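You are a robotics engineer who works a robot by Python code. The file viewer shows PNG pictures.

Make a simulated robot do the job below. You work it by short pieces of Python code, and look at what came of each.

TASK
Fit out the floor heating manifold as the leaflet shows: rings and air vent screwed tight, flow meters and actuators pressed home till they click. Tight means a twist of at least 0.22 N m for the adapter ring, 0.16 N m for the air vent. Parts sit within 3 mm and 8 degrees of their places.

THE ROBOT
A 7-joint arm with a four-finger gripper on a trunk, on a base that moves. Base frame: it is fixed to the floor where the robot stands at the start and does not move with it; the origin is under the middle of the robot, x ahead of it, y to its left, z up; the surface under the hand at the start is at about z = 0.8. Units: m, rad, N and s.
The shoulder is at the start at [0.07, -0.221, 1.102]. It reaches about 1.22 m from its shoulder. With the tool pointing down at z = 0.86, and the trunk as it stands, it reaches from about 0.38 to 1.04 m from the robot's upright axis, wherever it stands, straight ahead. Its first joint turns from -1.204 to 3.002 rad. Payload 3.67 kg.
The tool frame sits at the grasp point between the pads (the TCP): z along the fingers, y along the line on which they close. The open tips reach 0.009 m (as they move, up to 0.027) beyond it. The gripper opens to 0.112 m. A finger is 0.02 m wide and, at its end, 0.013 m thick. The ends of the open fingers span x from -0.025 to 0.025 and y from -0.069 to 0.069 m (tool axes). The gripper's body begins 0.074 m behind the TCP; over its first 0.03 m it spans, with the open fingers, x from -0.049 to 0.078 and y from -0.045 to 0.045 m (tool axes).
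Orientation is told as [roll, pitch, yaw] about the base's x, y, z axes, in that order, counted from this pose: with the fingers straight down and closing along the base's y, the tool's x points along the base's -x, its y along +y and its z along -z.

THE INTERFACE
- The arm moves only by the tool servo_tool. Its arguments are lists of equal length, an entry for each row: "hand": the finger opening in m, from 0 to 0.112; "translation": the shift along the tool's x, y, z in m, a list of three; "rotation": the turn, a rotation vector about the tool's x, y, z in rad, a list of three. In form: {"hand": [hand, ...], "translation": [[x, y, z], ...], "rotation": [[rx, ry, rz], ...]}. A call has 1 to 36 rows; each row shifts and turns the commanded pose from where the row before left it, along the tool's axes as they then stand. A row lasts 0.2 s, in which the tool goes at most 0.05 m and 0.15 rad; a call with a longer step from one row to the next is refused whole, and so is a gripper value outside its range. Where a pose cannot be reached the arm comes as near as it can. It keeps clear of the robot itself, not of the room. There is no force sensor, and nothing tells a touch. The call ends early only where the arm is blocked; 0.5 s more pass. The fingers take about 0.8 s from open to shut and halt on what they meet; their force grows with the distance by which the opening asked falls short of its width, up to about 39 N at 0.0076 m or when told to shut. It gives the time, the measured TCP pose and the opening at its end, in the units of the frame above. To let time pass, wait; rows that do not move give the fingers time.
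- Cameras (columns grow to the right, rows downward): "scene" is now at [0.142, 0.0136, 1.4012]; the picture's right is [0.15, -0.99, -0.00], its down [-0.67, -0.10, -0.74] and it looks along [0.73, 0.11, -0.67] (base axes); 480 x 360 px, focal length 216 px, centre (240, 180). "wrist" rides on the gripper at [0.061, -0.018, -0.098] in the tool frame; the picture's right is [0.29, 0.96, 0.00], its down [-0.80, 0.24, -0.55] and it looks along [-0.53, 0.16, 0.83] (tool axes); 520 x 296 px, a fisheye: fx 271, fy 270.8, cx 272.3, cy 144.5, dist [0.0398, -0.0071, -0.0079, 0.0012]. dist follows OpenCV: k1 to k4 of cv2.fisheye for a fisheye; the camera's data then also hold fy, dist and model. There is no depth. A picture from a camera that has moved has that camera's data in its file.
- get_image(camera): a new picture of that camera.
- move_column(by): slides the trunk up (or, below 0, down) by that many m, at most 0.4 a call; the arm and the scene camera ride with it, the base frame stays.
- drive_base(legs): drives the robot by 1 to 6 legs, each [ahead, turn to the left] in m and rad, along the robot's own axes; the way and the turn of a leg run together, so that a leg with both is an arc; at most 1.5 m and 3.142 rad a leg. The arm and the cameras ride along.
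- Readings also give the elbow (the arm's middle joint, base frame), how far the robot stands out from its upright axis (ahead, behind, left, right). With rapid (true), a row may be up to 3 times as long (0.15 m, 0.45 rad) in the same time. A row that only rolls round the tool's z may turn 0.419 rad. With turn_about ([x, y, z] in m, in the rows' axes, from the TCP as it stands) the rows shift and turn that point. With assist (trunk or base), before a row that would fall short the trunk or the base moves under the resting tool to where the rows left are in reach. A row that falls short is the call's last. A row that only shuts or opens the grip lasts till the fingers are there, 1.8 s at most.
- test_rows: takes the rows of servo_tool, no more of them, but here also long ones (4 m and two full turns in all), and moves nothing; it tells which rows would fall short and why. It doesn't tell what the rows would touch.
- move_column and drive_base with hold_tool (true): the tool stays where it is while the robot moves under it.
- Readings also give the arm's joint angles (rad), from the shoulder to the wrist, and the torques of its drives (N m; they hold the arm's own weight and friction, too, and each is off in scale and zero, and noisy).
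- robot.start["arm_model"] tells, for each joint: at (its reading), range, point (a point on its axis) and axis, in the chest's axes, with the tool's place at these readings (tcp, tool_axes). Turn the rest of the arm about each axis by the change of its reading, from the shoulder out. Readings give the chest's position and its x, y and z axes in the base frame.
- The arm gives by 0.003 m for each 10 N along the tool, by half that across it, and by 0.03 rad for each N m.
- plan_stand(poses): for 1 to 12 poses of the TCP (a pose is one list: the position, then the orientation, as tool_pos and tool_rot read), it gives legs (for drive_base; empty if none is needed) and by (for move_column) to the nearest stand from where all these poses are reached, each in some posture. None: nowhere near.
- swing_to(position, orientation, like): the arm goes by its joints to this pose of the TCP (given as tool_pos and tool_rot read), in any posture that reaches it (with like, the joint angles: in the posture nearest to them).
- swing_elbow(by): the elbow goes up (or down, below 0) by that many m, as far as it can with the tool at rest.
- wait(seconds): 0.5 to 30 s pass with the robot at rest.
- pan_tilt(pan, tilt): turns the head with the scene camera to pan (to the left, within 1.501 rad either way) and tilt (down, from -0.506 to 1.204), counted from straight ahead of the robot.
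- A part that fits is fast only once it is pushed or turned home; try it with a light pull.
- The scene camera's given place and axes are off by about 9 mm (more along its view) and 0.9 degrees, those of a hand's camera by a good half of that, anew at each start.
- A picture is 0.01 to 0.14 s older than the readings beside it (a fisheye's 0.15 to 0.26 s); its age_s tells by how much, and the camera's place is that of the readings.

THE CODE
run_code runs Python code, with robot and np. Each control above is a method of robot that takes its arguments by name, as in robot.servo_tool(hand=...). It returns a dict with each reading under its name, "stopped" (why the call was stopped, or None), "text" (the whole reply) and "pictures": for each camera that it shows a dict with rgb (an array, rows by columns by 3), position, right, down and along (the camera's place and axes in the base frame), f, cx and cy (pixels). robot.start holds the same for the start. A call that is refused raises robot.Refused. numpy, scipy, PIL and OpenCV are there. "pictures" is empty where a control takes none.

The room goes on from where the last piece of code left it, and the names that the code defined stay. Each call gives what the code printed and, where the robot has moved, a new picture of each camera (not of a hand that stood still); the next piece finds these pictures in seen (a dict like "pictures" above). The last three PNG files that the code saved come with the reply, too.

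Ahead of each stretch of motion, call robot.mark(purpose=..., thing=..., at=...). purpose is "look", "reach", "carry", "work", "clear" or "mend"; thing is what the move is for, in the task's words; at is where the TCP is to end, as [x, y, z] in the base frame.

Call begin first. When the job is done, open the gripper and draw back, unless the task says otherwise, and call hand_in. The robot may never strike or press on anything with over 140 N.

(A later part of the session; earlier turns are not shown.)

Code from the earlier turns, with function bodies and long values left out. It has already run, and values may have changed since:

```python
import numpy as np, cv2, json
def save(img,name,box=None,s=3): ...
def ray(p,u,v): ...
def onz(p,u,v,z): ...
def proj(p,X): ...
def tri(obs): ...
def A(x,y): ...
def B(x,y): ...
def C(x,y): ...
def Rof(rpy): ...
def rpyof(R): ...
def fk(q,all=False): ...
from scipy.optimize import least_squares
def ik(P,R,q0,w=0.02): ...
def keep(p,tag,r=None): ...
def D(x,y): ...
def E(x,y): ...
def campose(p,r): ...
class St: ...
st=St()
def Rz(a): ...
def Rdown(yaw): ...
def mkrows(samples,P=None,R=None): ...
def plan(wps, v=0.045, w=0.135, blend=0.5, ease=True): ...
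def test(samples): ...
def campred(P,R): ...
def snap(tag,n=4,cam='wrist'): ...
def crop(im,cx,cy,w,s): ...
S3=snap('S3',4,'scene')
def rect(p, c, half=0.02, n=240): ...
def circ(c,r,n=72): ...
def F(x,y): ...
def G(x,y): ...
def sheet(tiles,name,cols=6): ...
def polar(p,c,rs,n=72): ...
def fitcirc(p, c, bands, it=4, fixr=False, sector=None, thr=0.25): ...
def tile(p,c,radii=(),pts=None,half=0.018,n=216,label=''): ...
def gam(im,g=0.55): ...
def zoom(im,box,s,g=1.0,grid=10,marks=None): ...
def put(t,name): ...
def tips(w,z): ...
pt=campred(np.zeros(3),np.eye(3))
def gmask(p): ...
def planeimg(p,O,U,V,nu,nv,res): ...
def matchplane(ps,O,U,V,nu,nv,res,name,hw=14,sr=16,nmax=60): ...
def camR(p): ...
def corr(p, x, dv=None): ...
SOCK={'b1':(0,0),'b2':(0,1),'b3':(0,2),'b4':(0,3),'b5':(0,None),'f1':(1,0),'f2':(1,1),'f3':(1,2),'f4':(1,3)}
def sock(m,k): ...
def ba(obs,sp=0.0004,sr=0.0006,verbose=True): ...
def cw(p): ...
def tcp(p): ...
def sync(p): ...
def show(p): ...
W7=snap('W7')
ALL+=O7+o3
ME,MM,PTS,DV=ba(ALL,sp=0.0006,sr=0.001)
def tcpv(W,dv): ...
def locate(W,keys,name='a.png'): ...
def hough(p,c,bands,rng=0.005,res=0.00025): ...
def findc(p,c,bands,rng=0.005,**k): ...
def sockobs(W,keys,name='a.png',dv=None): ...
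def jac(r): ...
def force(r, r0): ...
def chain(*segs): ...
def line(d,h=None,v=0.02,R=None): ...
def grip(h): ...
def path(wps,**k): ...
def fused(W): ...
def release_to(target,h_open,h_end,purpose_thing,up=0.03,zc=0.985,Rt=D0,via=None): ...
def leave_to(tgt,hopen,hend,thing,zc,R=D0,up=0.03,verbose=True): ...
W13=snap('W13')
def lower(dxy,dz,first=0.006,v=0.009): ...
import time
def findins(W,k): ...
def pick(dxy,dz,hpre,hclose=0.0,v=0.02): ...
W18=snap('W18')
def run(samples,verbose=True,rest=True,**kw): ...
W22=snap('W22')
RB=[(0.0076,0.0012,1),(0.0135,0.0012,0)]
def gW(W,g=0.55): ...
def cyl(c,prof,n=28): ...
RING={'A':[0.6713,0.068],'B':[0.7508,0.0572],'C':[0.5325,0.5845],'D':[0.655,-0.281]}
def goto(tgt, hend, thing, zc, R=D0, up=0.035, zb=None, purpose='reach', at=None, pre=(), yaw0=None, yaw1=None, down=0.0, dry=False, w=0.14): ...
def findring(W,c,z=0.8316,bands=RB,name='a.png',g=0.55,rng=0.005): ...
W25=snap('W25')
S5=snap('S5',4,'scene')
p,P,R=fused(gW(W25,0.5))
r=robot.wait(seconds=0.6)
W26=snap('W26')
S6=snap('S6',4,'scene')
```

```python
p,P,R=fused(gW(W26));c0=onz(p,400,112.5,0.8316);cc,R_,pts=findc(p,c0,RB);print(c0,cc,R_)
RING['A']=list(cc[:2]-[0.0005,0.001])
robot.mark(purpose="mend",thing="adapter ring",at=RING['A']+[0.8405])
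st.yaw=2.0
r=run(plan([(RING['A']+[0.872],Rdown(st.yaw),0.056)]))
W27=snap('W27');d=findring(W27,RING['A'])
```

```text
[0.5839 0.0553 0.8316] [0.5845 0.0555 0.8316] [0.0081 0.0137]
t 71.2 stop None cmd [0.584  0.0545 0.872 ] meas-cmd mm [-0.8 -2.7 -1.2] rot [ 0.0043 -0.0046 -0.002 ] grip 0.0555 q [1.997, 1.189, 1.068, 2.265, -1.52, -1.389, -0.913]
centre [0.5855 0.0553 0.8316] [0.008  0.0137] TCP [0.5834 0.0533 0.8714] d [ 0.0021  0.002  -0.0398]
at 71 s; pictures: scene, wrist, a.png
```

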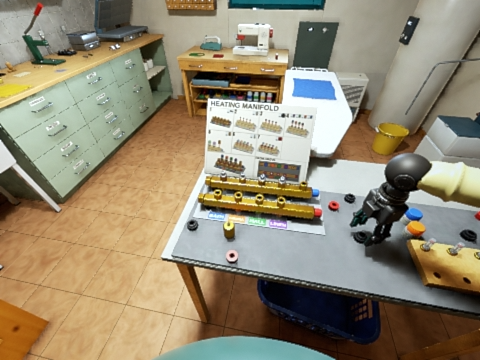

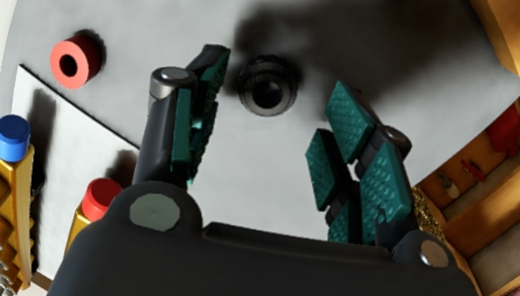

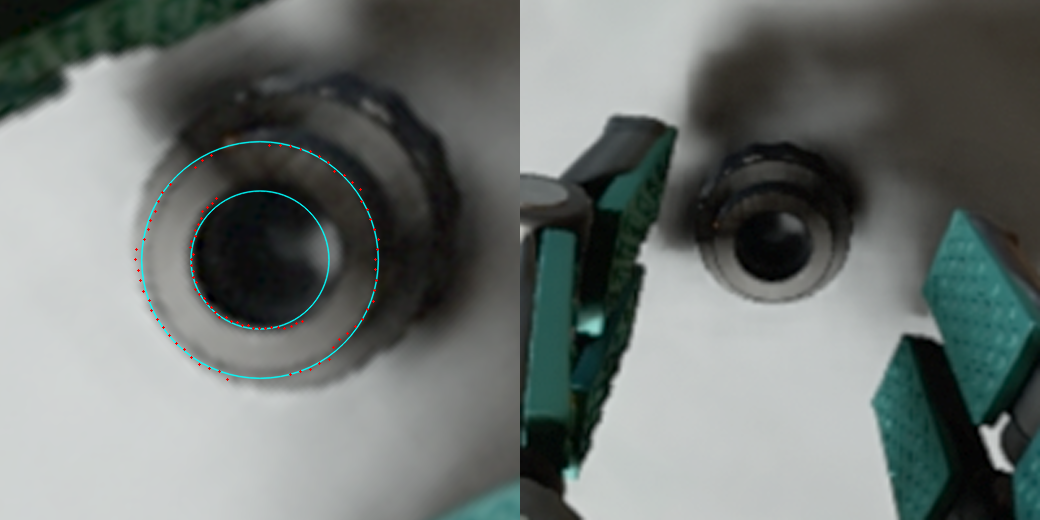

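```python
robot.mark(purpose="reach",thing="adapter ring",at=RING['A']+[0.8405])
r=pick([0.002,0.0015],-0.0312,0.052,0.030);W28=snap('W28');print(r['joint torques'])
def toolview(W): return dict(corr(dict(pt,rgb=W['rgb']),ME))
def inhand(W,z,bands,g=0.55,name='a.png',prof=None):
    # circle of the held part in the tool frame (flipped so that z is up)
    pc_=corr(pt,ME);Fm=np.diag([-1.,1,-1])
    p=dict(pc_,rgb=gam(W['rgb'],g),position=Fm@pc_['position'],right=Fm@pc_['right'],down=Fm@pc_['down'],along=Fm@pc_['along'])
    cc,R_,pts=findc(p,[0,0,-z],bands,rng=0.003)
    m=None if prof is None else proj(pc_,cyl([0,0],prof))
    put(np.hstack([tile(p,cc,R_,pts,half=0.025,n=600),zoom(W['rgb'],(220,50,330,150),6,g,marks=m)]),name)
    print('in hand',Fm@cc,R_);return Fm@cc
inhand(W28,0.009,[(0.0082,0.0012,1),(0.0137,0.0012,0)],prof=[(0.0137,0.009),(0.018,0.0165),(0.018,0.0305)])
```

```text
t 73.1 stop None cmd [0.586  0.056  0.8408] meas-cmd mm [-1.6 -1.3 -0.8] rot [ 0.0053 -0.002  -0.002 ] grip 0.0355 q [1.937, 1.178, 1.059, 2.258, -1.573, -1.349, -0.901]
[22.33, -14.68, 21.65, 0.06, 0.15, 0.23, -0.16]
in hand [ 0.0004 -0.0001  0.009 ] [0.0086 0.0138]
at 73 s; pictures: scene, wrist, a.png
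```

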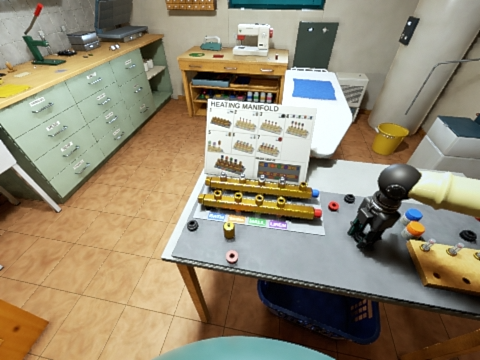

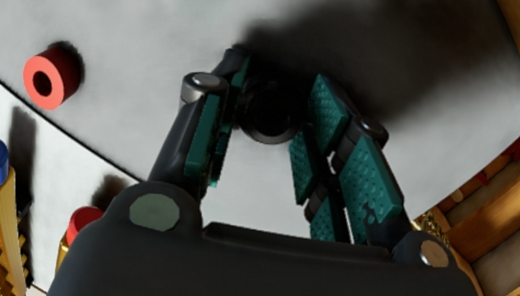

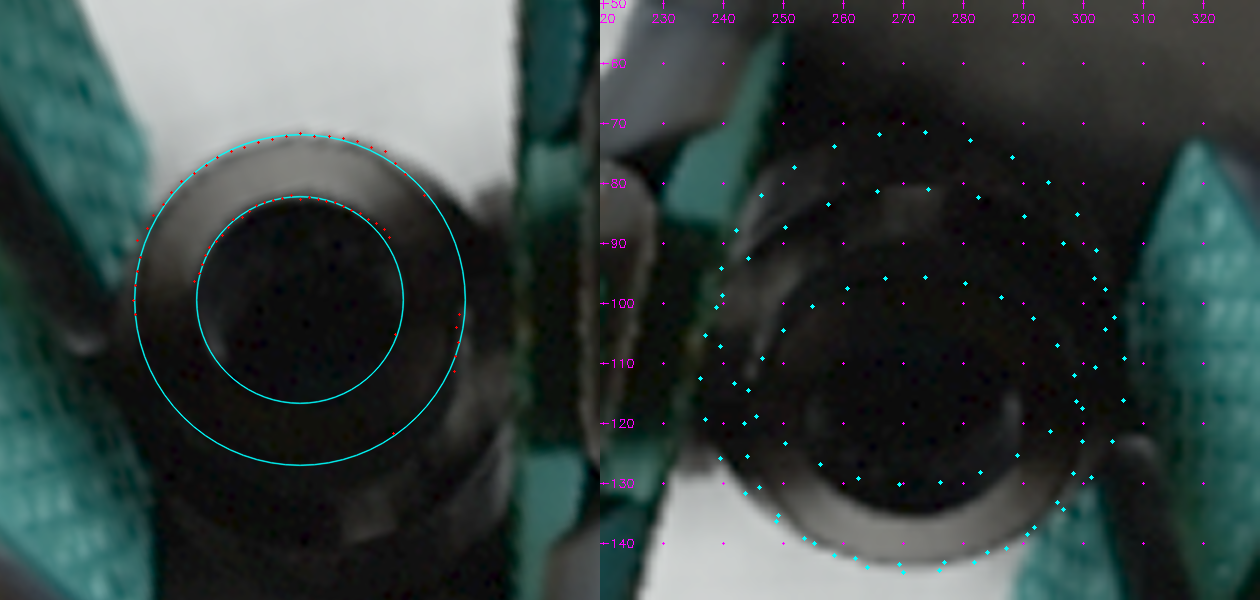

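```python
def locate(W,keys,name='a.png'):
    o=sockobs(W,keys,name)
    P0,R0_=tcp(W);pf=(W['tool_pos']+W['cP']+P0)/3-P0
    def f(d):
        pr=proj(corr(W,ME,d),np.array([sock(MM,k) for k,*_ in o]))
        return np.r_[((pr-np.array([q[2] for q in o]))/0.3).ravel(),(d[:3]-pf*0.7)/0.001,d[3:]/0.0012]
    s=least_squares(f,np.zeros(6),x_scale=0.001);P,R=tcpv(W,s.x);W['dv']=s.x
    print('dv',s.x*1000,'res',np.round(s.fun[:-6]*0.3,2),'TCP',P,'rpy',rpyof(R))
    return P,R,o
def visible(W,keys):
    m=gmask(W);out=[]
    for k in keys:
        uv=proj(cw(W),circ(sock(MM,k),0.0135,16)).round().astype(int)
        if (uv[:,0]>1).all() and (uv[:,0]<518).all() and (uv[:,1]>1).all() and (uv[:,1]<294).all(): out.append((k,m[uv[:,1],uv[:,0]].mean().round(2)))
    return out
b=sock(MM,'b4')
r=goto([b[0],b[1],0.950],0.030,"adapter ring",0.965,up=0.04,purpose="carry",at=[b[0],b[1],0.914],yaw1=np.pi)
W29=snap('W29');print(visible(W29,SOCK),r['joint torques'])
put(zoom(W29['rgb'],(60,0,480,240),3.5,0.7,grid=20,marks=proj(cw(W29),np.vstack([circ(sock(MM,k),0.0127,16) for k in SOCK]))),'b.png')
```

```text
t 75.8 stop None cmd [0.7184 0.3116 0.95  ] meas-cmd mm [-0.  -1.2  1.2] rot [-0.002  -0.003  -0.0046] grip 0.0355 q [1.908, 0.593, 1.286, 1.852, -1.33, -1.41, -1.885]
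[('b1', np.float64(1.0)), ('b2', np.float64(1.0)), ('b3', np.float64(1.0)), ('b4', np.float64(0.12)), ('b5', np.float64(0.25)), ('f1', np.float64(1.0)), ('f2', np.float64(1.0)), ('f3', np.float64(0.31)), ('f4', np.float64(1.0))] [36.58, -3.62, 24.26, -3.74, 0.09, 0.29, -0.18]
at 76 s; pictures: scene, wrist, b.png
```

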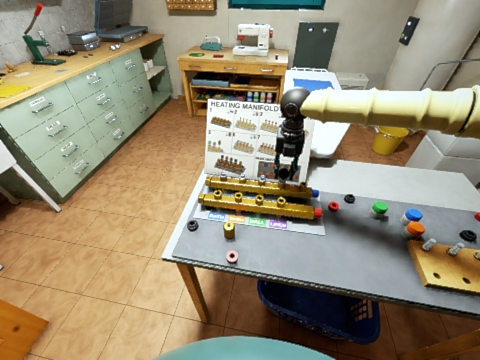

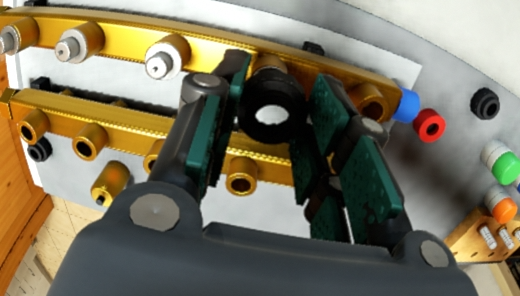

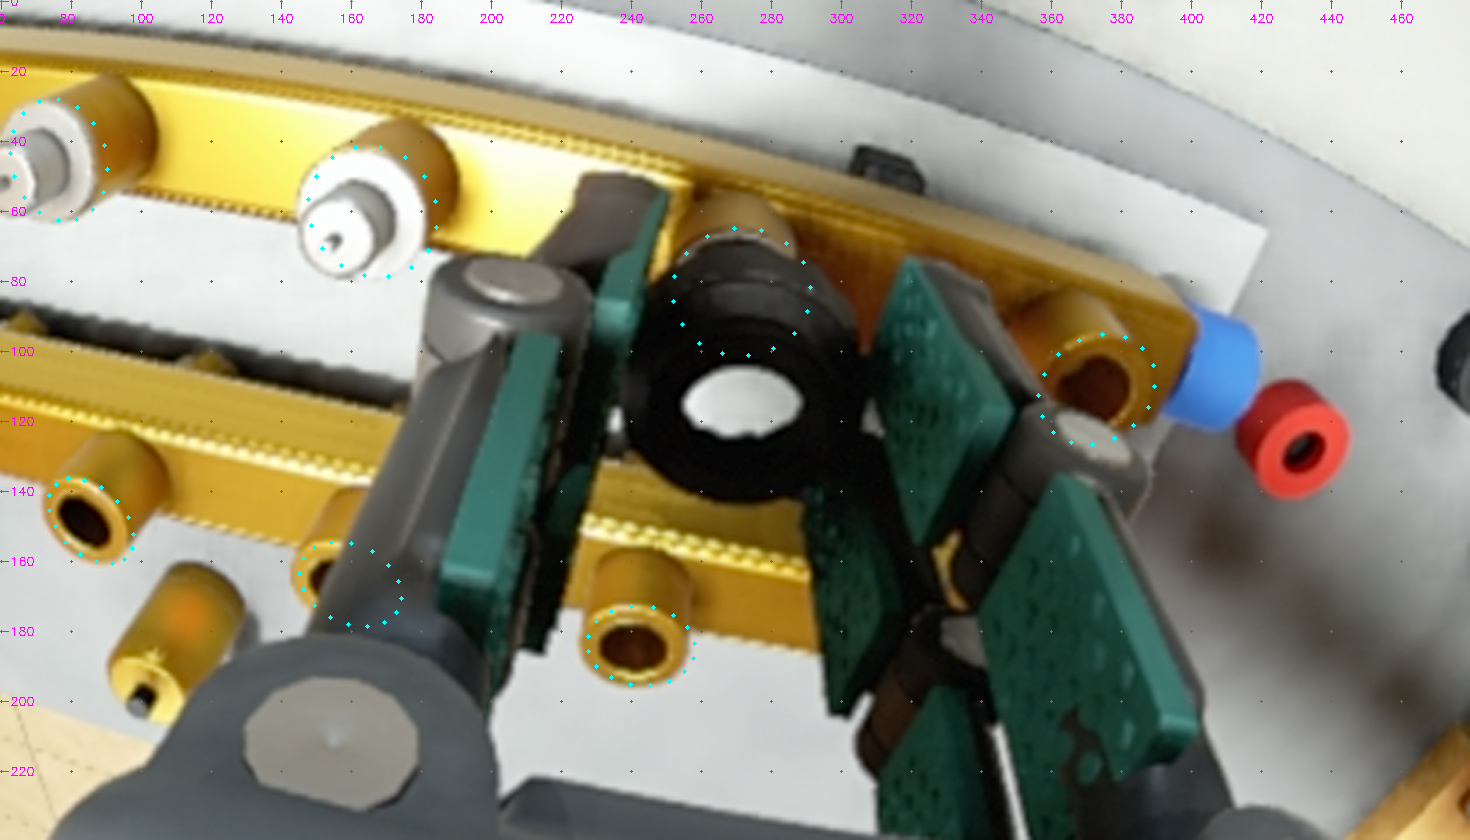

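```python
O29=sockobs(W29,['f1','f2','f4','b5'])
ALL=[o for o in ALL if not(o[1]['tag']=='W7' and o[0] in SOCK)]+sockobs(W7,['b2','b3','b4'],None)
ALL+=O29[:3]+[(O29[3][0],W29,O29[3][2],0.5)]+sockobs(W13,['b3','b4','b5'],None)+sockobs(W18,['b4','b5'],None)+sockobs(W22,['b5','f2'],None)
ME,MM,PTS,DV=ba(ALL,sp=0.0009,sr=0.0012)
b=sock(MM,'b4')
P,R,O=locate(W29,['f1','f2','f4','b5']);print('in tool',R.T@(b-P),'base',b-P)
```

```text
f1 [-0.2476  1.5834  0.    ] [0.0077 0.0132]
f2 [-0.3835  1.9736  0.    ] [0.0081 0.0129]
f4 [-0.8763  1.7001  0.    ] [0.0081 0.013 ]
b5 [-0.6622  0.5851  0.    ] [0.0081 0.0124]
b2 [-0.2687  1.0322  0.    ] [0.0087 0.0128]
b3 [-0.2007  0.7457  0.    ] [0.0083 0.013 ]
b4 [-0.3788  0.7063  0.    ] [0.0081 0.013 ]
b3 [-0.0392  0.5607  0.    ] [0.0085 0.013 ]
b4 [0.0596 0.9381 0.    ] [0.0082 0.013 ]
b5 [0.1544 1.3378 0.    ] [0.008 0.013]
b4 [0.8378 0.6354 0.    ] [0.0086 0.013 ]
b5 [1.0467 0.0945 0.    ] [0.0082 0.0131]
b5 [1.2226 0.211  0.    ] [0.0084 0.013 ]
f2 [0.0552 2.3967 0.    ] [0.0084 0.0132]
mount [ 0.0007 -0.0014 -0.0067 -0.0131 -0.0098 -0.0001] [0.0005 0.0002 0.0009 0.0013 0.003  0.0014]
manifold [0.7142 0.5221 0.8922 0.0215 0.07   0.0902 0.2851] [0.0006 0.0007 0.001  0.0016 0.0002 0.0003 0.0009]
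fing [0.0055 0.0247 0.0006 0.0089 0.023  0.026 ]
['W1', 'W3', 'W0', 'W2', 'W4', 'W5', 'W7', 'W29', 'W13', 'W18', 'W22']
[[-0.1082  1.9496  0.4969  0.6794  1.1134  1.0411]
 [ 0.5564  0.1949  0.9729  0.0132 -1.6911 -0.9733]
 [-0.0175  0.4529  0.3743  0.3445 -0.177   0.0471]
 [-0.6999  0.7638 -0.4059  0.4343  0.3342  0.077 ]
 [ 0.3866  0.4242 -0.2893  0.2291 -0.1008  0.7497]
 [-0.4357 -0.4694  0.2733 -0.2126  0.0754 -0.7519]
 [ 0.5715 -0.8842 -0.3379 -0.1044 -0.1966  0.4404]
 [ 0.4711 -1.2239 -0.4283  0.3762 -0.0636  1.0158]
 [-0.0126 -0.039   0.8    -0.1674 -0.0768 -0.4598]
 [-0.3526 -0.3546 -0.3653  0.1093  0.1436 -0.3437]
 [-0.3536 -0.3401 -1.0168 -0.1801  0.1194 -0.2537]]
rms 0.377941604632943 0.10578848387717699
f1 [-0.5625  1.5282  0.    ] [0.0078 0.0132]
f2 [-0.6431  1.7374  0.    ] [0.008 0.013]
f4 [-0.9908  1.3504  0.    ] [0.0081 0.013 ]
b5 [-0.9298  0.6206  0.    ] [0.0081 0.0124]
dv [ 0.4875 -1.1801 -0.5677  0.5612  0.1442  1.1267] res [-0.15  0.04  0.14  0.16  0.19  0.05 -0.13 -0.23] TCP [0.7186 0.3109 0.9503] rpy [0.0035 0.0031 3.1381]
in tool [-0.     -0.0014  0.0581] base [ 0.0001  0.0012 -0.0581]
at 76 s; pictures: a.png
```

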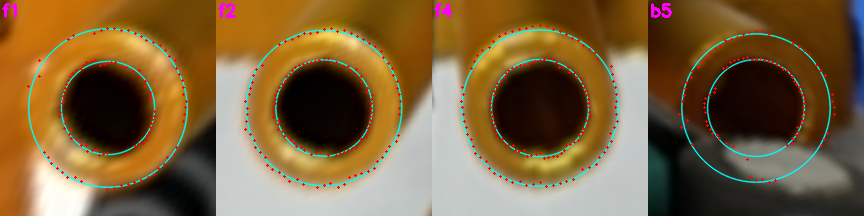

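```python
r0=st.r
r=lower([0.0,0.0012],-0.030);W30=snap('W30');print(force(r,r0))
print(visible(W30,SOCK))
P,R,O=locate(W30,['f2','f4'],None);print('in tool',R.T@(b-P),'base',b-P)
put(np.hstack([zoom(W29['rgb'],(220,50,330,150),6,0.5),zoom(W30['rgb'],(220,50,330,150),6,0.5)]),'b.png')
```

```text
t 77.2 stop None cmd [0.7184 0.3128 0.92  ] meas-cmd mm [ 0.3 -1.6  1.2] rot [-0.002  -0.003  -0.0046] grip 0.0355 q [1.881, 0.592, 1.265, 1.861, -1.363, -1.379, -1.873]
(array([-0.6, -0.2,  0.7]), array([-0.01,  0.29,  0.69,  0.18,  0.11, -0.14, -0.02]))
[('b2', np.float64(1.0)), ('b3', np.float64(1.0)), ('b4', np.float64(0.0)), ('b5', np.float64(0.25)), ('f2', np.float64(1.0)), ('f3', np.float64(0.44)), ('f4', np.float64(1.0))]
f2 [-0.3291  1.6358  0.    ] [0.008 0.013]
f4 [-0.147   1.5202  0.    ] [0.008 0.013]
dv [ 0.1795 -1.4084 -0.0658 -0.3705  0.0778  0.1714] res [ 0.05 -0.04  0.04  0.08] TCP [0.7177 0.3111 0.9209] rpy [0.002  0.0041 3.1377]
in tool [ 0.0009 -0.001   0.0287] base [ 0.001   0.001  -0.0287]
at 77 s; pictures: scene, wrist, b.png
```

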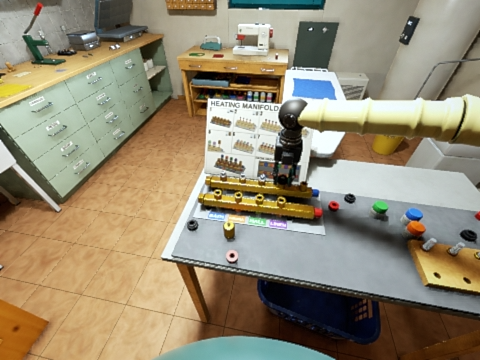

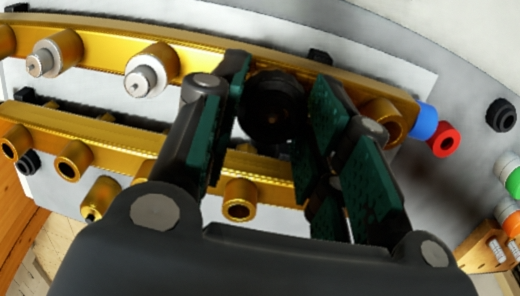

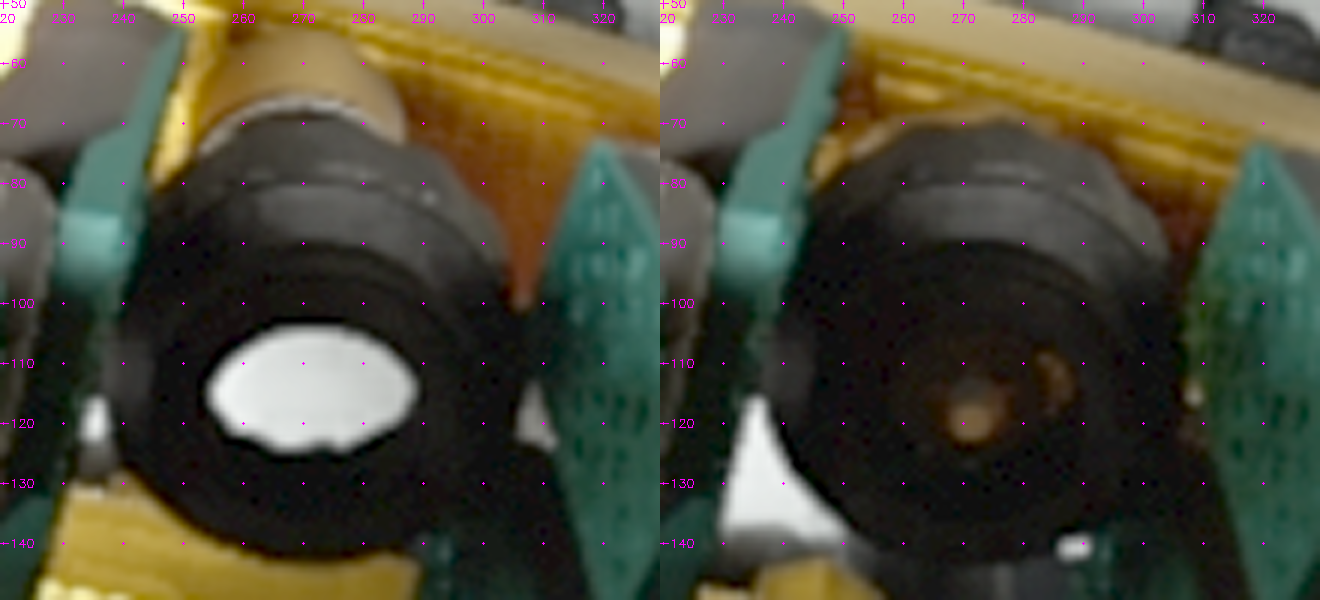

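```python
def state(tag,keys,r0=None):
    W=snap(tag,2);
    import io,contextlib
    with contextlib.redirect_stdout(io.StringIO()): P,R,O=locate(W,keys,None)
    print(tag,'TCP',P,'b-P mm',np.round((b-P)*1000,1),'z-cmd mm',round((P[2]-st.P[2])*1000,1),'tq',st.r['joint torques'],'' if r0 is None else force(st.r,r0)[0]);return W,P,R
r=run(plan([(st.P+[0.0008,0.0008,-0.006],st.R,st.h)],v=0.003,ease=False))
W31,P,R=state('W31',['f2','f4'],r0)
put(np.hstack([zoom(W30['rgb'],(220,50,330,150),6,0.5),zoom(W31['rgb'],(220,50,330,150),6,0.5)]),'b.png')
```

```text
t 78.2 stop None cmd [0.7192 0.3136 0.914 ] meas-cmd mm [-0.9 -1.4  3.4] rot [-0.003  -0.001  -0.0046] grip 0.0355 q [1.878, 0.588, 1.26, 1.859, -1.365, -1.375, -1.873]
W31 TCP [0.7175 0.312  0.9169] b-P mm [  1.3   0.1 -24.7] z-cmd mm 2.9 tq [34.41, -5.96, 22.98, -4.05, -0.25, 1.17, -0.16] [ 2.8  4.4 -4.8]
at 78 s; pictures: scene, wrist, b.png
```

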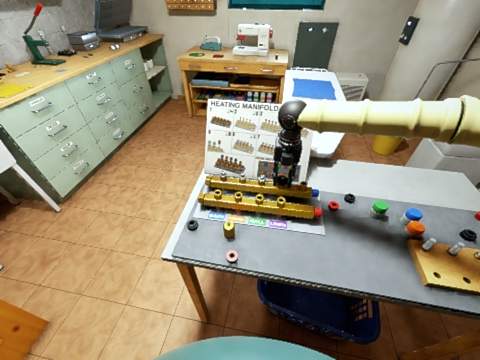

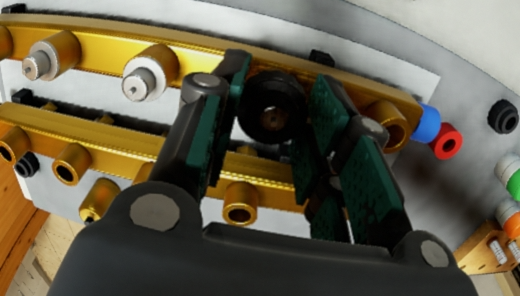

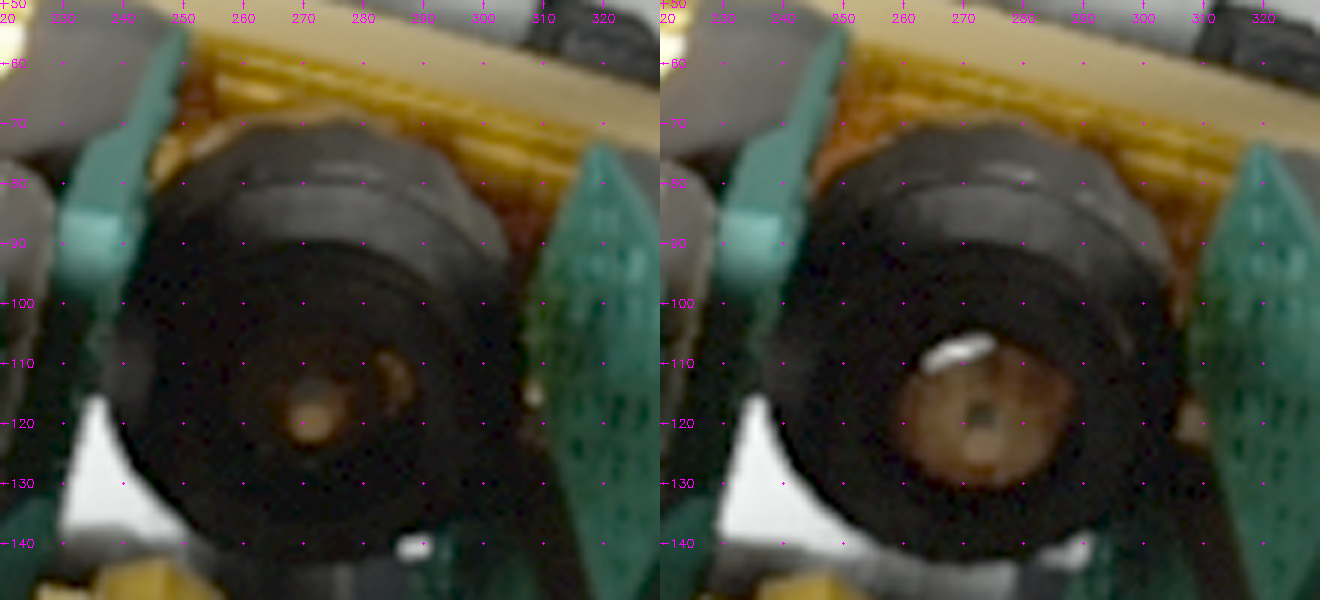

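```python
def roll(a,h=None,step=0.41):
    def f():
        n=int(np.ceil(abs(a)/step));return [(st.P,st.R@Rz(a*(i+1)/n),st.h if h is None else h) for i in range(n)]
    return f
_mk=mkrows
def mkrows(samples,P=None,R=None):
    d=_mk(samples,P,R)
    for k in('translation','rotation'): d[k]=[[0.0 if abs(x)<1e-9 else x for x in v] for v in d[k]]
    return d
robot.mark(purpose="work",thing="adapter ring",at=[b[0],b[1],0.914])
r=run(chain(line([-0.0005,-0.0004,-0.0005],0.033),roll(np.pi/2)));st.yaw-=np.pi/2
W32=snap('W32',2);print(r['joint torques'],force(r,r0),visible(W32,SOCK))
```

```text
t 79.8 stop None cmd [0.7187 0.3132 0.9135] meas-cmd mm [-0.2 -0.5  2.4] rot [ 0.002  -0.004  -0.0038] grip 0.0355 q [1.948, 0.565, 1.162, 1.861, -1.318, -1.297, -0.318]
[34.93, -2.38, 21.9, -3.43, 0.08, -0.16, -0.07] (array([-0.7, -3.1, -2.5]), array([-1.65,  1.24, -2.36,  0.31, -0.01, -0.45,  0.11])) [('b1', np.float64(0.0)), ('b2', np.float64(0.0)), ('b3', np.float64(1.0)), ('b4', np.float64(0.0)), ('f2', np.float64(0.0)), ('f3', np.float64(0.0)), ('f4', np.float64(1.0))]
at 80 s; pictures: scene, wrist
```

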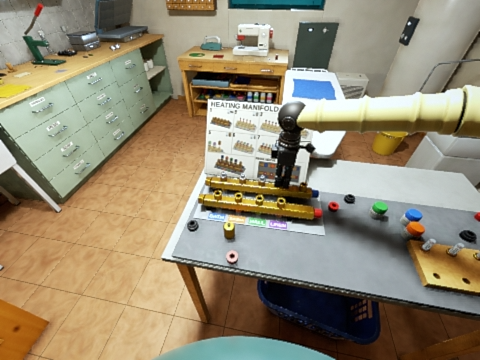

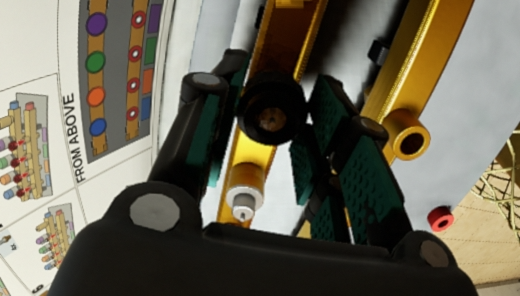

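```python
r=run(chain(roll(np.pi/2)));st.yaw-=np.pi/2
W33,P,R=state('W33',['b5'],r0)
put(np.hstack([zoom(W,(225,55,320,150),5,0.5) for W in (W31['rgb'],W32['rgb'],W33['rgb'])]),'b.png')
```

```text
t 81.1 stop None cmd [0.7187 0.3132 0.9135] meas-cmd mm [ 0.4 -0.1  1.1] rot [-0.    -0.004 -0.003] grip 0.0355 q [2.058, 0.517, 1.021, 1.859, -1.232, -1.19, 1.216]
W33 TCP [0.7193 0.3125 0.9149] b-P mm [ -0.6  -0.4 -22.7] z-cmd mm 1.4 tq [34.04, -7.55, 21.81, -2.5, 1.27, -0.3, -0.13] [ 0.4  4.7 -6.2]
at 81 s; pictures: scene, wrist, b.png
```

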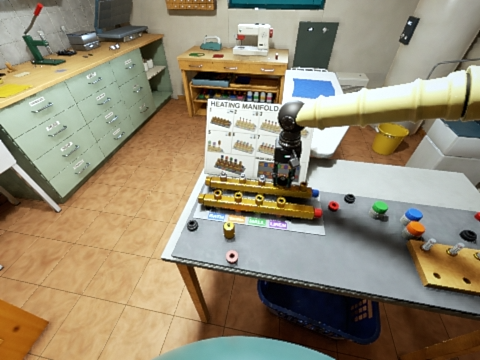

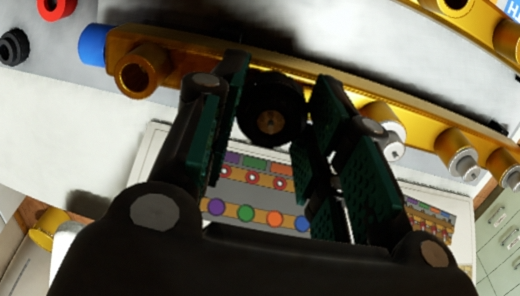

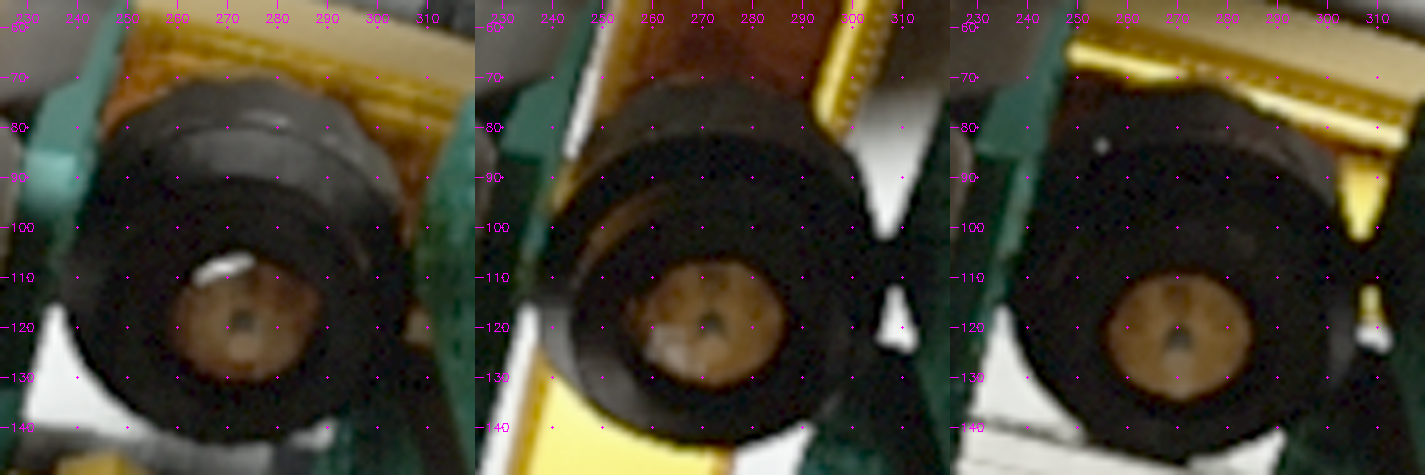

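```python
print([l for l in st.r['text'].split('\n') if 'allow' in l])
r=run(chain(roll(np.pi/2)));st.yaw-=np.pi/2
W34=snap('W34',2);print(r['joint torques'],force(r,r0),visible(W34,SOCK));show(W34)
put(np.hstack([zoom(W,(225,55,320,150),5,0.5) for W in (W31['rgb'],W33['rgb'],W34['rgb'])]),'b.png')
```

```text
["joints allow a turn about the tool's z of: [2.793, -4.189]"]
t 82.4 stop None cmd [0.7187 0.3132 0.9135] meas-cmd mm [ 0.3 -2.   1.2] rot [ 0.001  -0.004  -0.0092] grip 0.0355 q [2.196, 0.424, 0.829, 1.861, -1.087, -1.038, 2.719]
[33.01, -8.25, 21.65, -4.5, 1.22, 0.77, -0.09] (array([ 5.6,  6.4, -9.5]), array([-3.57, -4.63, -2.61, -0.76,  1.13,  0.48,  0.09])) [('b4', np.float64(0.0)), ('b5', np.float64(0.88)), ('f4', np.float64(1.0))]
W34 tcp [0.7177 0.3123 0.9151] err mm [-1.1 -0.9  1.6] rot err [-0.0006 -0.0052 -0.0074] rpy [ 0.0052 -0.0005 -1.5782]
at 82 s; pictures: scene, wrist, b.png
```

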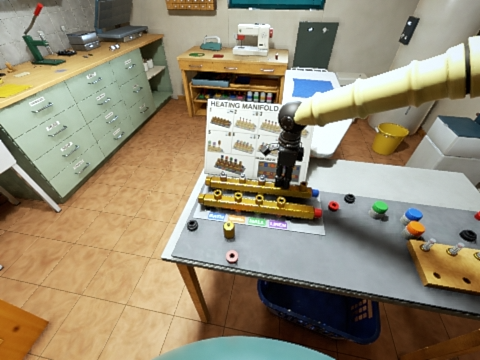

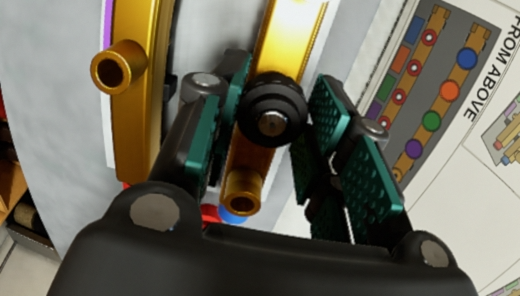

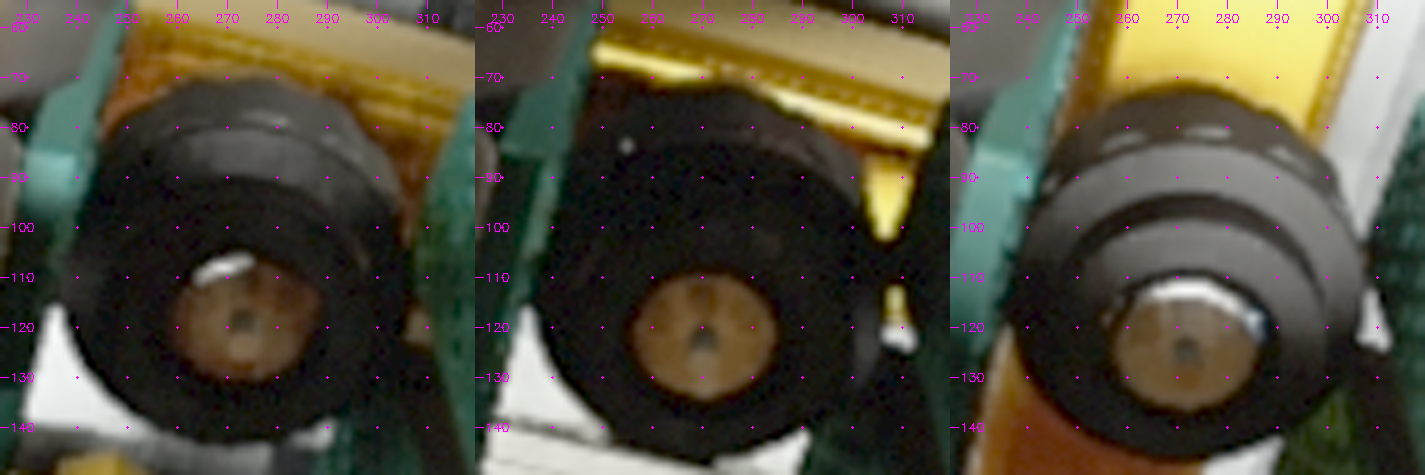

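```python
print([l for l in st.r['text'].split('\n') if 'allow' in l])
sm=chain(roll(0.82));test(sm)
r=run(sm);st.yaw-=0.82
W35=snap('W35',2);print(r['joint torques'],force(r,r0),visible(W35,SOCK));show(W35)
put(np.hstack([zoom(W,(225,55,320,150),7,0.5) for W in (W34['rgb'],W35['rgb'])]),'b.png')
```

```text
["joints allow a turn about the tool's z of: [1.222, -5.76]"]
2 every row is in reach
t 84.0 stop None cmd [0.7187 0.3132 0.9135] meas-cmd mm [ 0.7 -2.4  0.6] rot [-0.0001 -0.0014 -0.0082] grip 0.0355 q [2.47, 0.017, 0.356, 1.859, -0.377, -0.679, 3.021]
[34.6, 6.44, 9.42, -9.41, 0.33, -0.26, -0.29] (array([ 17.7, -21. ,  -6.4]), array([ -1.98,  10.06, -14.84,  -5.67,   0.24,  -0.55,  -0.11])) [('b4', np.float64(0.0)), ('b5', np.float64(0.0)), ('f3', np.float64(1.0)), ('f4', np.float64(0.25))]
W35 tcp [0.7174 0.3136 0.9131] err mm [-1.3  0.4 -0.4] rot err [-0.0002 -0.0021 -0.0067] rpy [ 0.0015  0.0014 -2.3975]
at 84 s; pictures: scene, wrist, b.png
```

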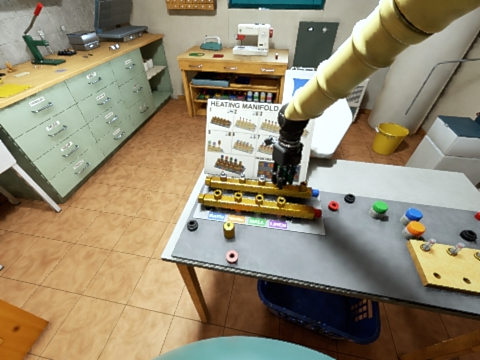

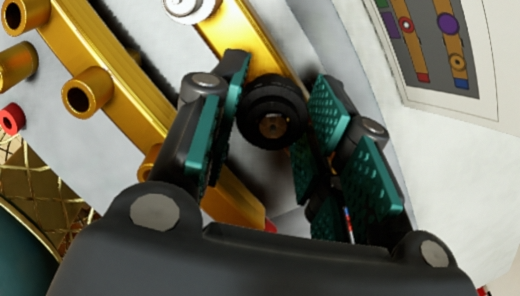

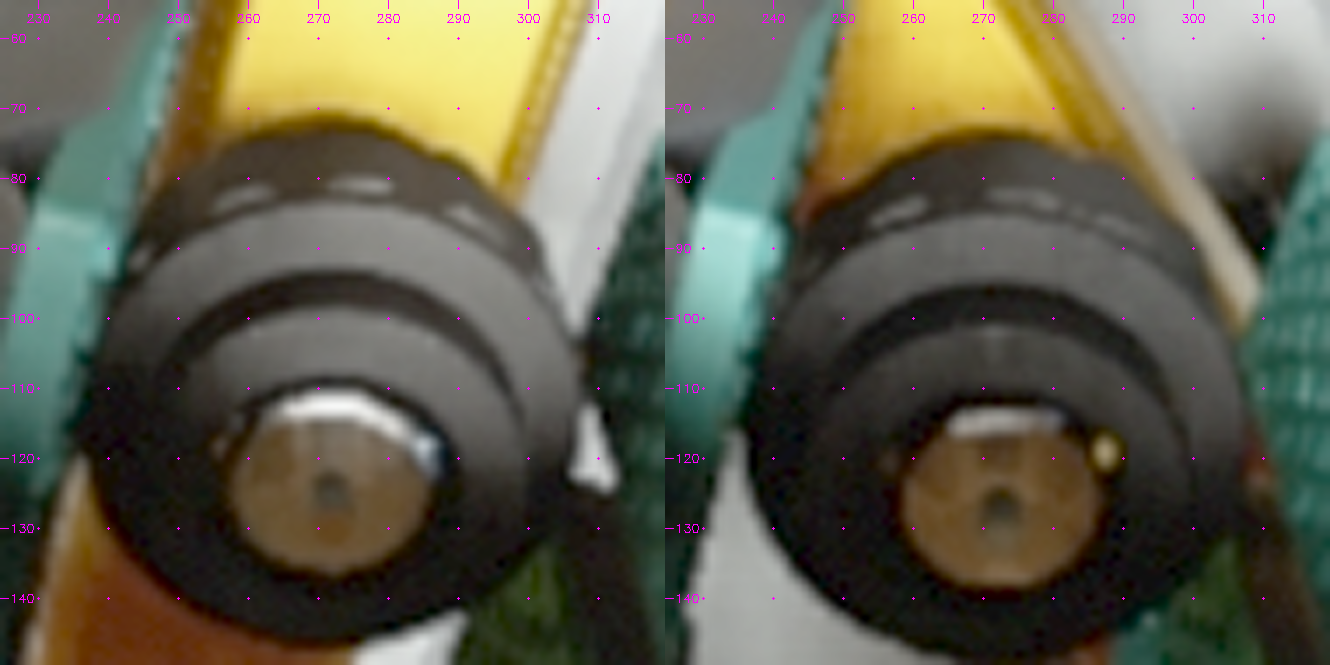

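```python
sm=chain(grip(0.046),roll(-2*np.pi));test(sm)
r=run(sm);st.yaw+=2*np.pi
W36=snap('W36',3);print(r['joint torques'],visible(W36,SOCK));show(W36);r0=r
put(np.hstack([zoom(W,(225,55,320,150),7,0.5) for W in (W35['rgb'],W36['rgb'])]),'b.png')
```

```text
17 every row is in reach
t 88.3 stop None cmd [0.7187 0.3132 0.9135] meas-cmd mm [ 1.2 -0.3  2.4] rot [ 0.0035 -0.0008 -0.0032] grip 0.046 q [1.932, 0.571, 1.183, 1.857, -1.326, -1.311, -2.641]
[35.79, -4.31, 24.01, -3.66, 0.11, 0.39, -0.18] [('b4', np.float64(0.0)), ('b5', np.float64(0.0)), ('f3', np.float64(1.0)), ('f4', np.float64(0.0))]
W36 tcp [0.7183 0.3151 0.915 ] err mm [-0.5  1.8  1.5] rot err [ 0.0049 -0.0029 -0.0018] rpy [-0.0016  0.0055 -2.3926]
at 88 s; pictures: scene, wrist, b.png
```

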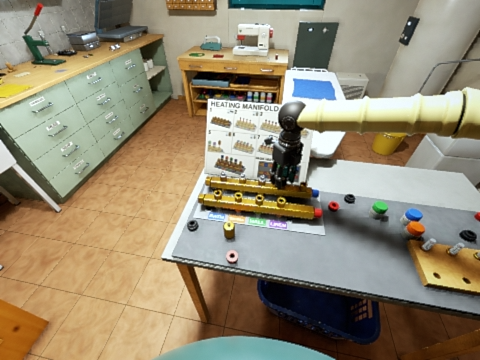

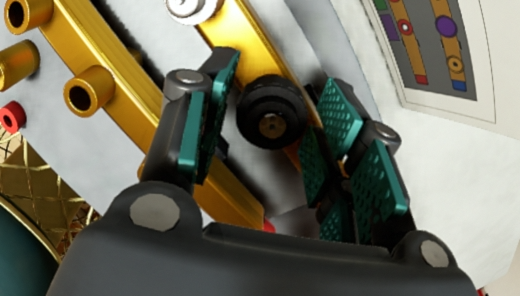

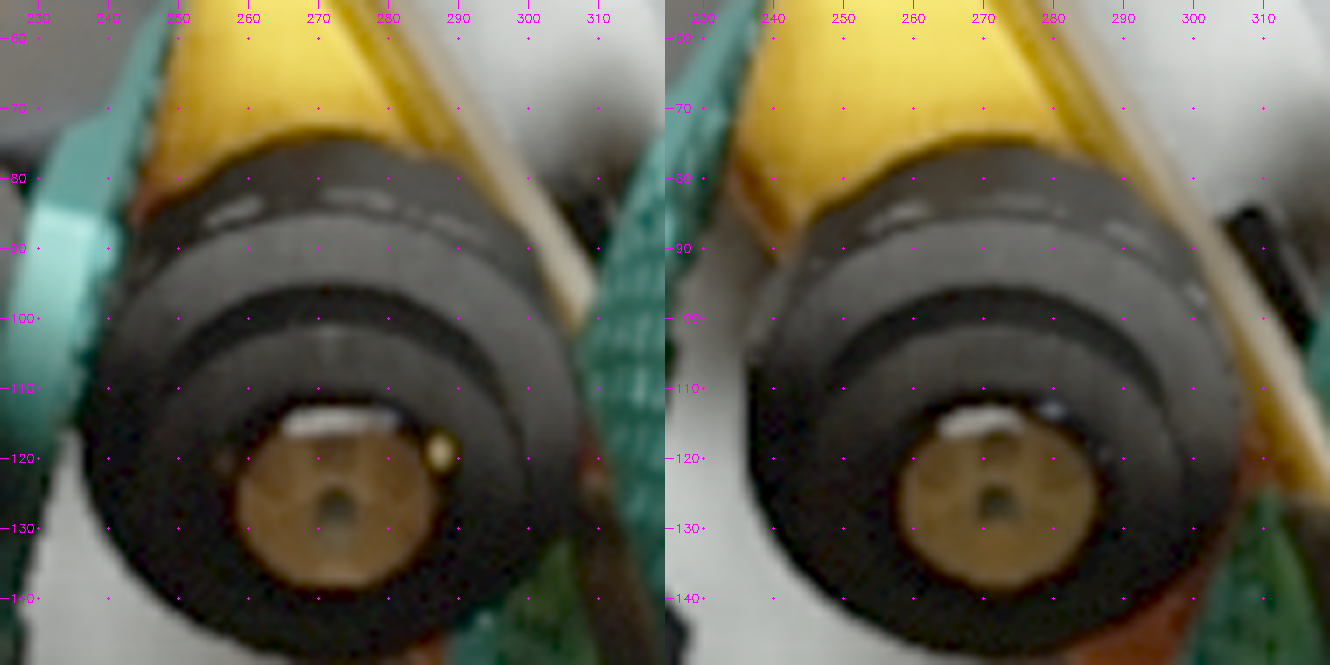

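```python
sm=chain(grip(0.032),line([0,0,-0.0015]),roll(np.pi))
r=run(sm);st.yaw-=np.pi
W37=snap('W37',3);print(r['joint torques'],visible(W37,SOCK));show(W37)
put(np.hstack([zoom(W,(225,55,320,155),7,0.5) for W in (W36['rgb'],W37['rgb'])]),'b.png')
```

```text
t 91.0 stop None cmd [0.7187 0.3132 0.912 ] meas-cmd mm [ 0.1 -1.4  2.4] rot [-0.0029 -0.0013 -0.0078] grip 0.035 q [2.168, 0.443, 0.867, 1.861, -1.119, -1.072, 0.415]
[34.99, -4.09, 21.59, -5.92, 0.13, 0.68, -0.22] [('b1', np.float64(0.0)), ('b2', np.float64(0.0)), ('b3', np.float64(0.0)), ('b4', np.float64(0.0)), ('f1', np.float64(1.0)), ('f2', np.float64(1.0)), ('f3', np.float64(1.0)), ('f4', np.float64(1.0))]
W37 tcp [0.7181 0.3117 0.9143] err mm [-0.6 -1.6  2.3] rot err [-0.0041  0.0004 -0.006 ] rpy [-0.0028  0.0031  0.7448]
at 91 s; pictures: scene, wrist, b.png
```

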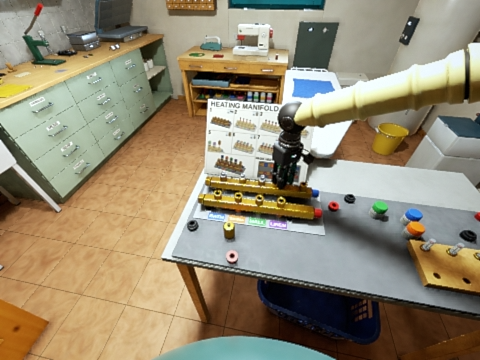

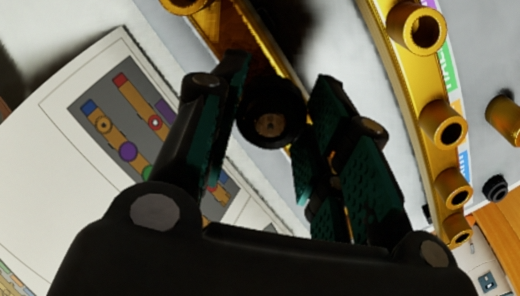

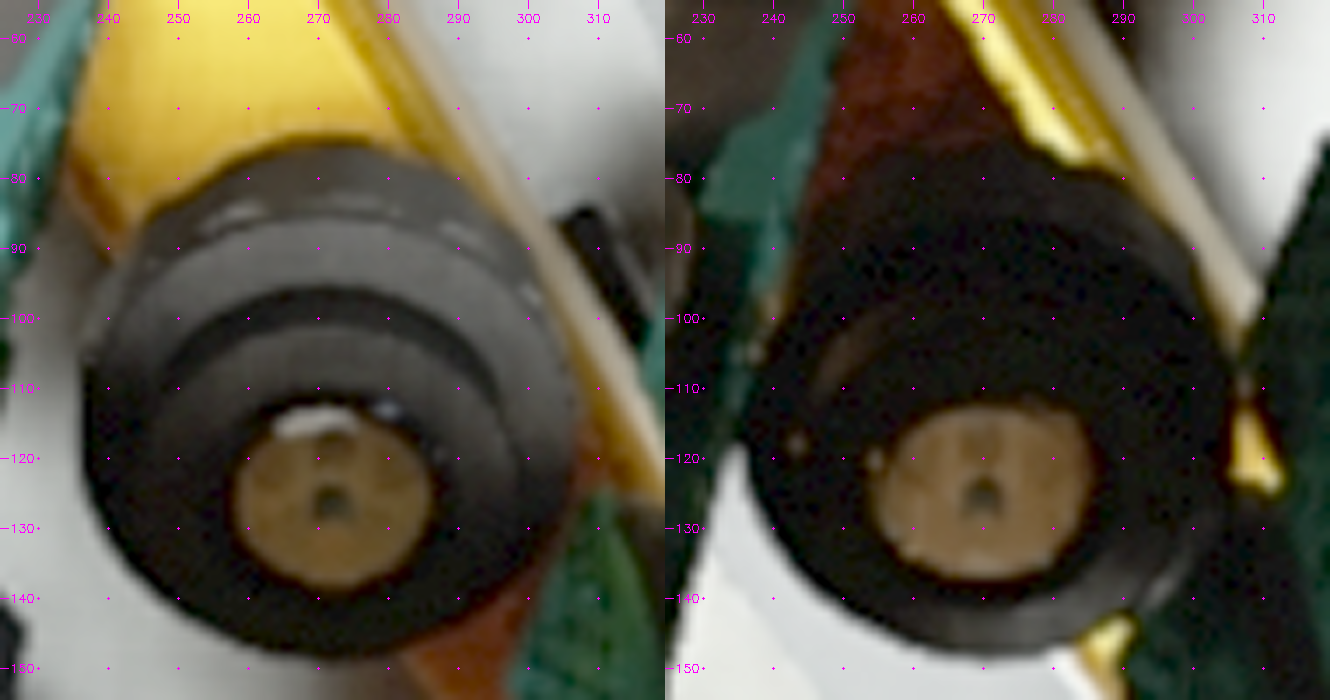

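```python
r=run(chain(roll(2.16)));st.yaw-=2.16
W38=snap('W38',4);print(r['joint torques'],visible(W38,SOCK));show(W38)
put(np.vstack([np.hstack([zoom(W['rgb'],(230,65,315,155),8,0.45) for W in (W34,W38)]),np.hstack([zoom(W['rgb'],(230,65,315,155),8,0.4) for W in (W36,W37)])]),'b.png')
```

```text
t 92.7 stop None cmd [0.7187 0.3132 0.912 ] meas-cmd mm [ 0.2 -0.   1. ] rot [ 0.0037 -0.0045 -0.0108] grip 0.035 q [2.381, 0.202, 0.534, 1.862, -0.735, -0.789, 2.323]
[33.2, 0.3, 12.46, -6.1, 0.44, -0.41, -0.11] [('b4', np.float64(0.0)), ('b5', np.float64(0.62)), ('f4', np.float64(1.0))]
W38 tcp [0.718  0.3135 0.9131] err mm [-0.8  0.2  1.1] rot err [ 0.0044 -0.0047 -0.0099] rpy [ 0.0053  0.0037 -1.4191]
at 93 s; pictures: scene, wrist, b.png
```

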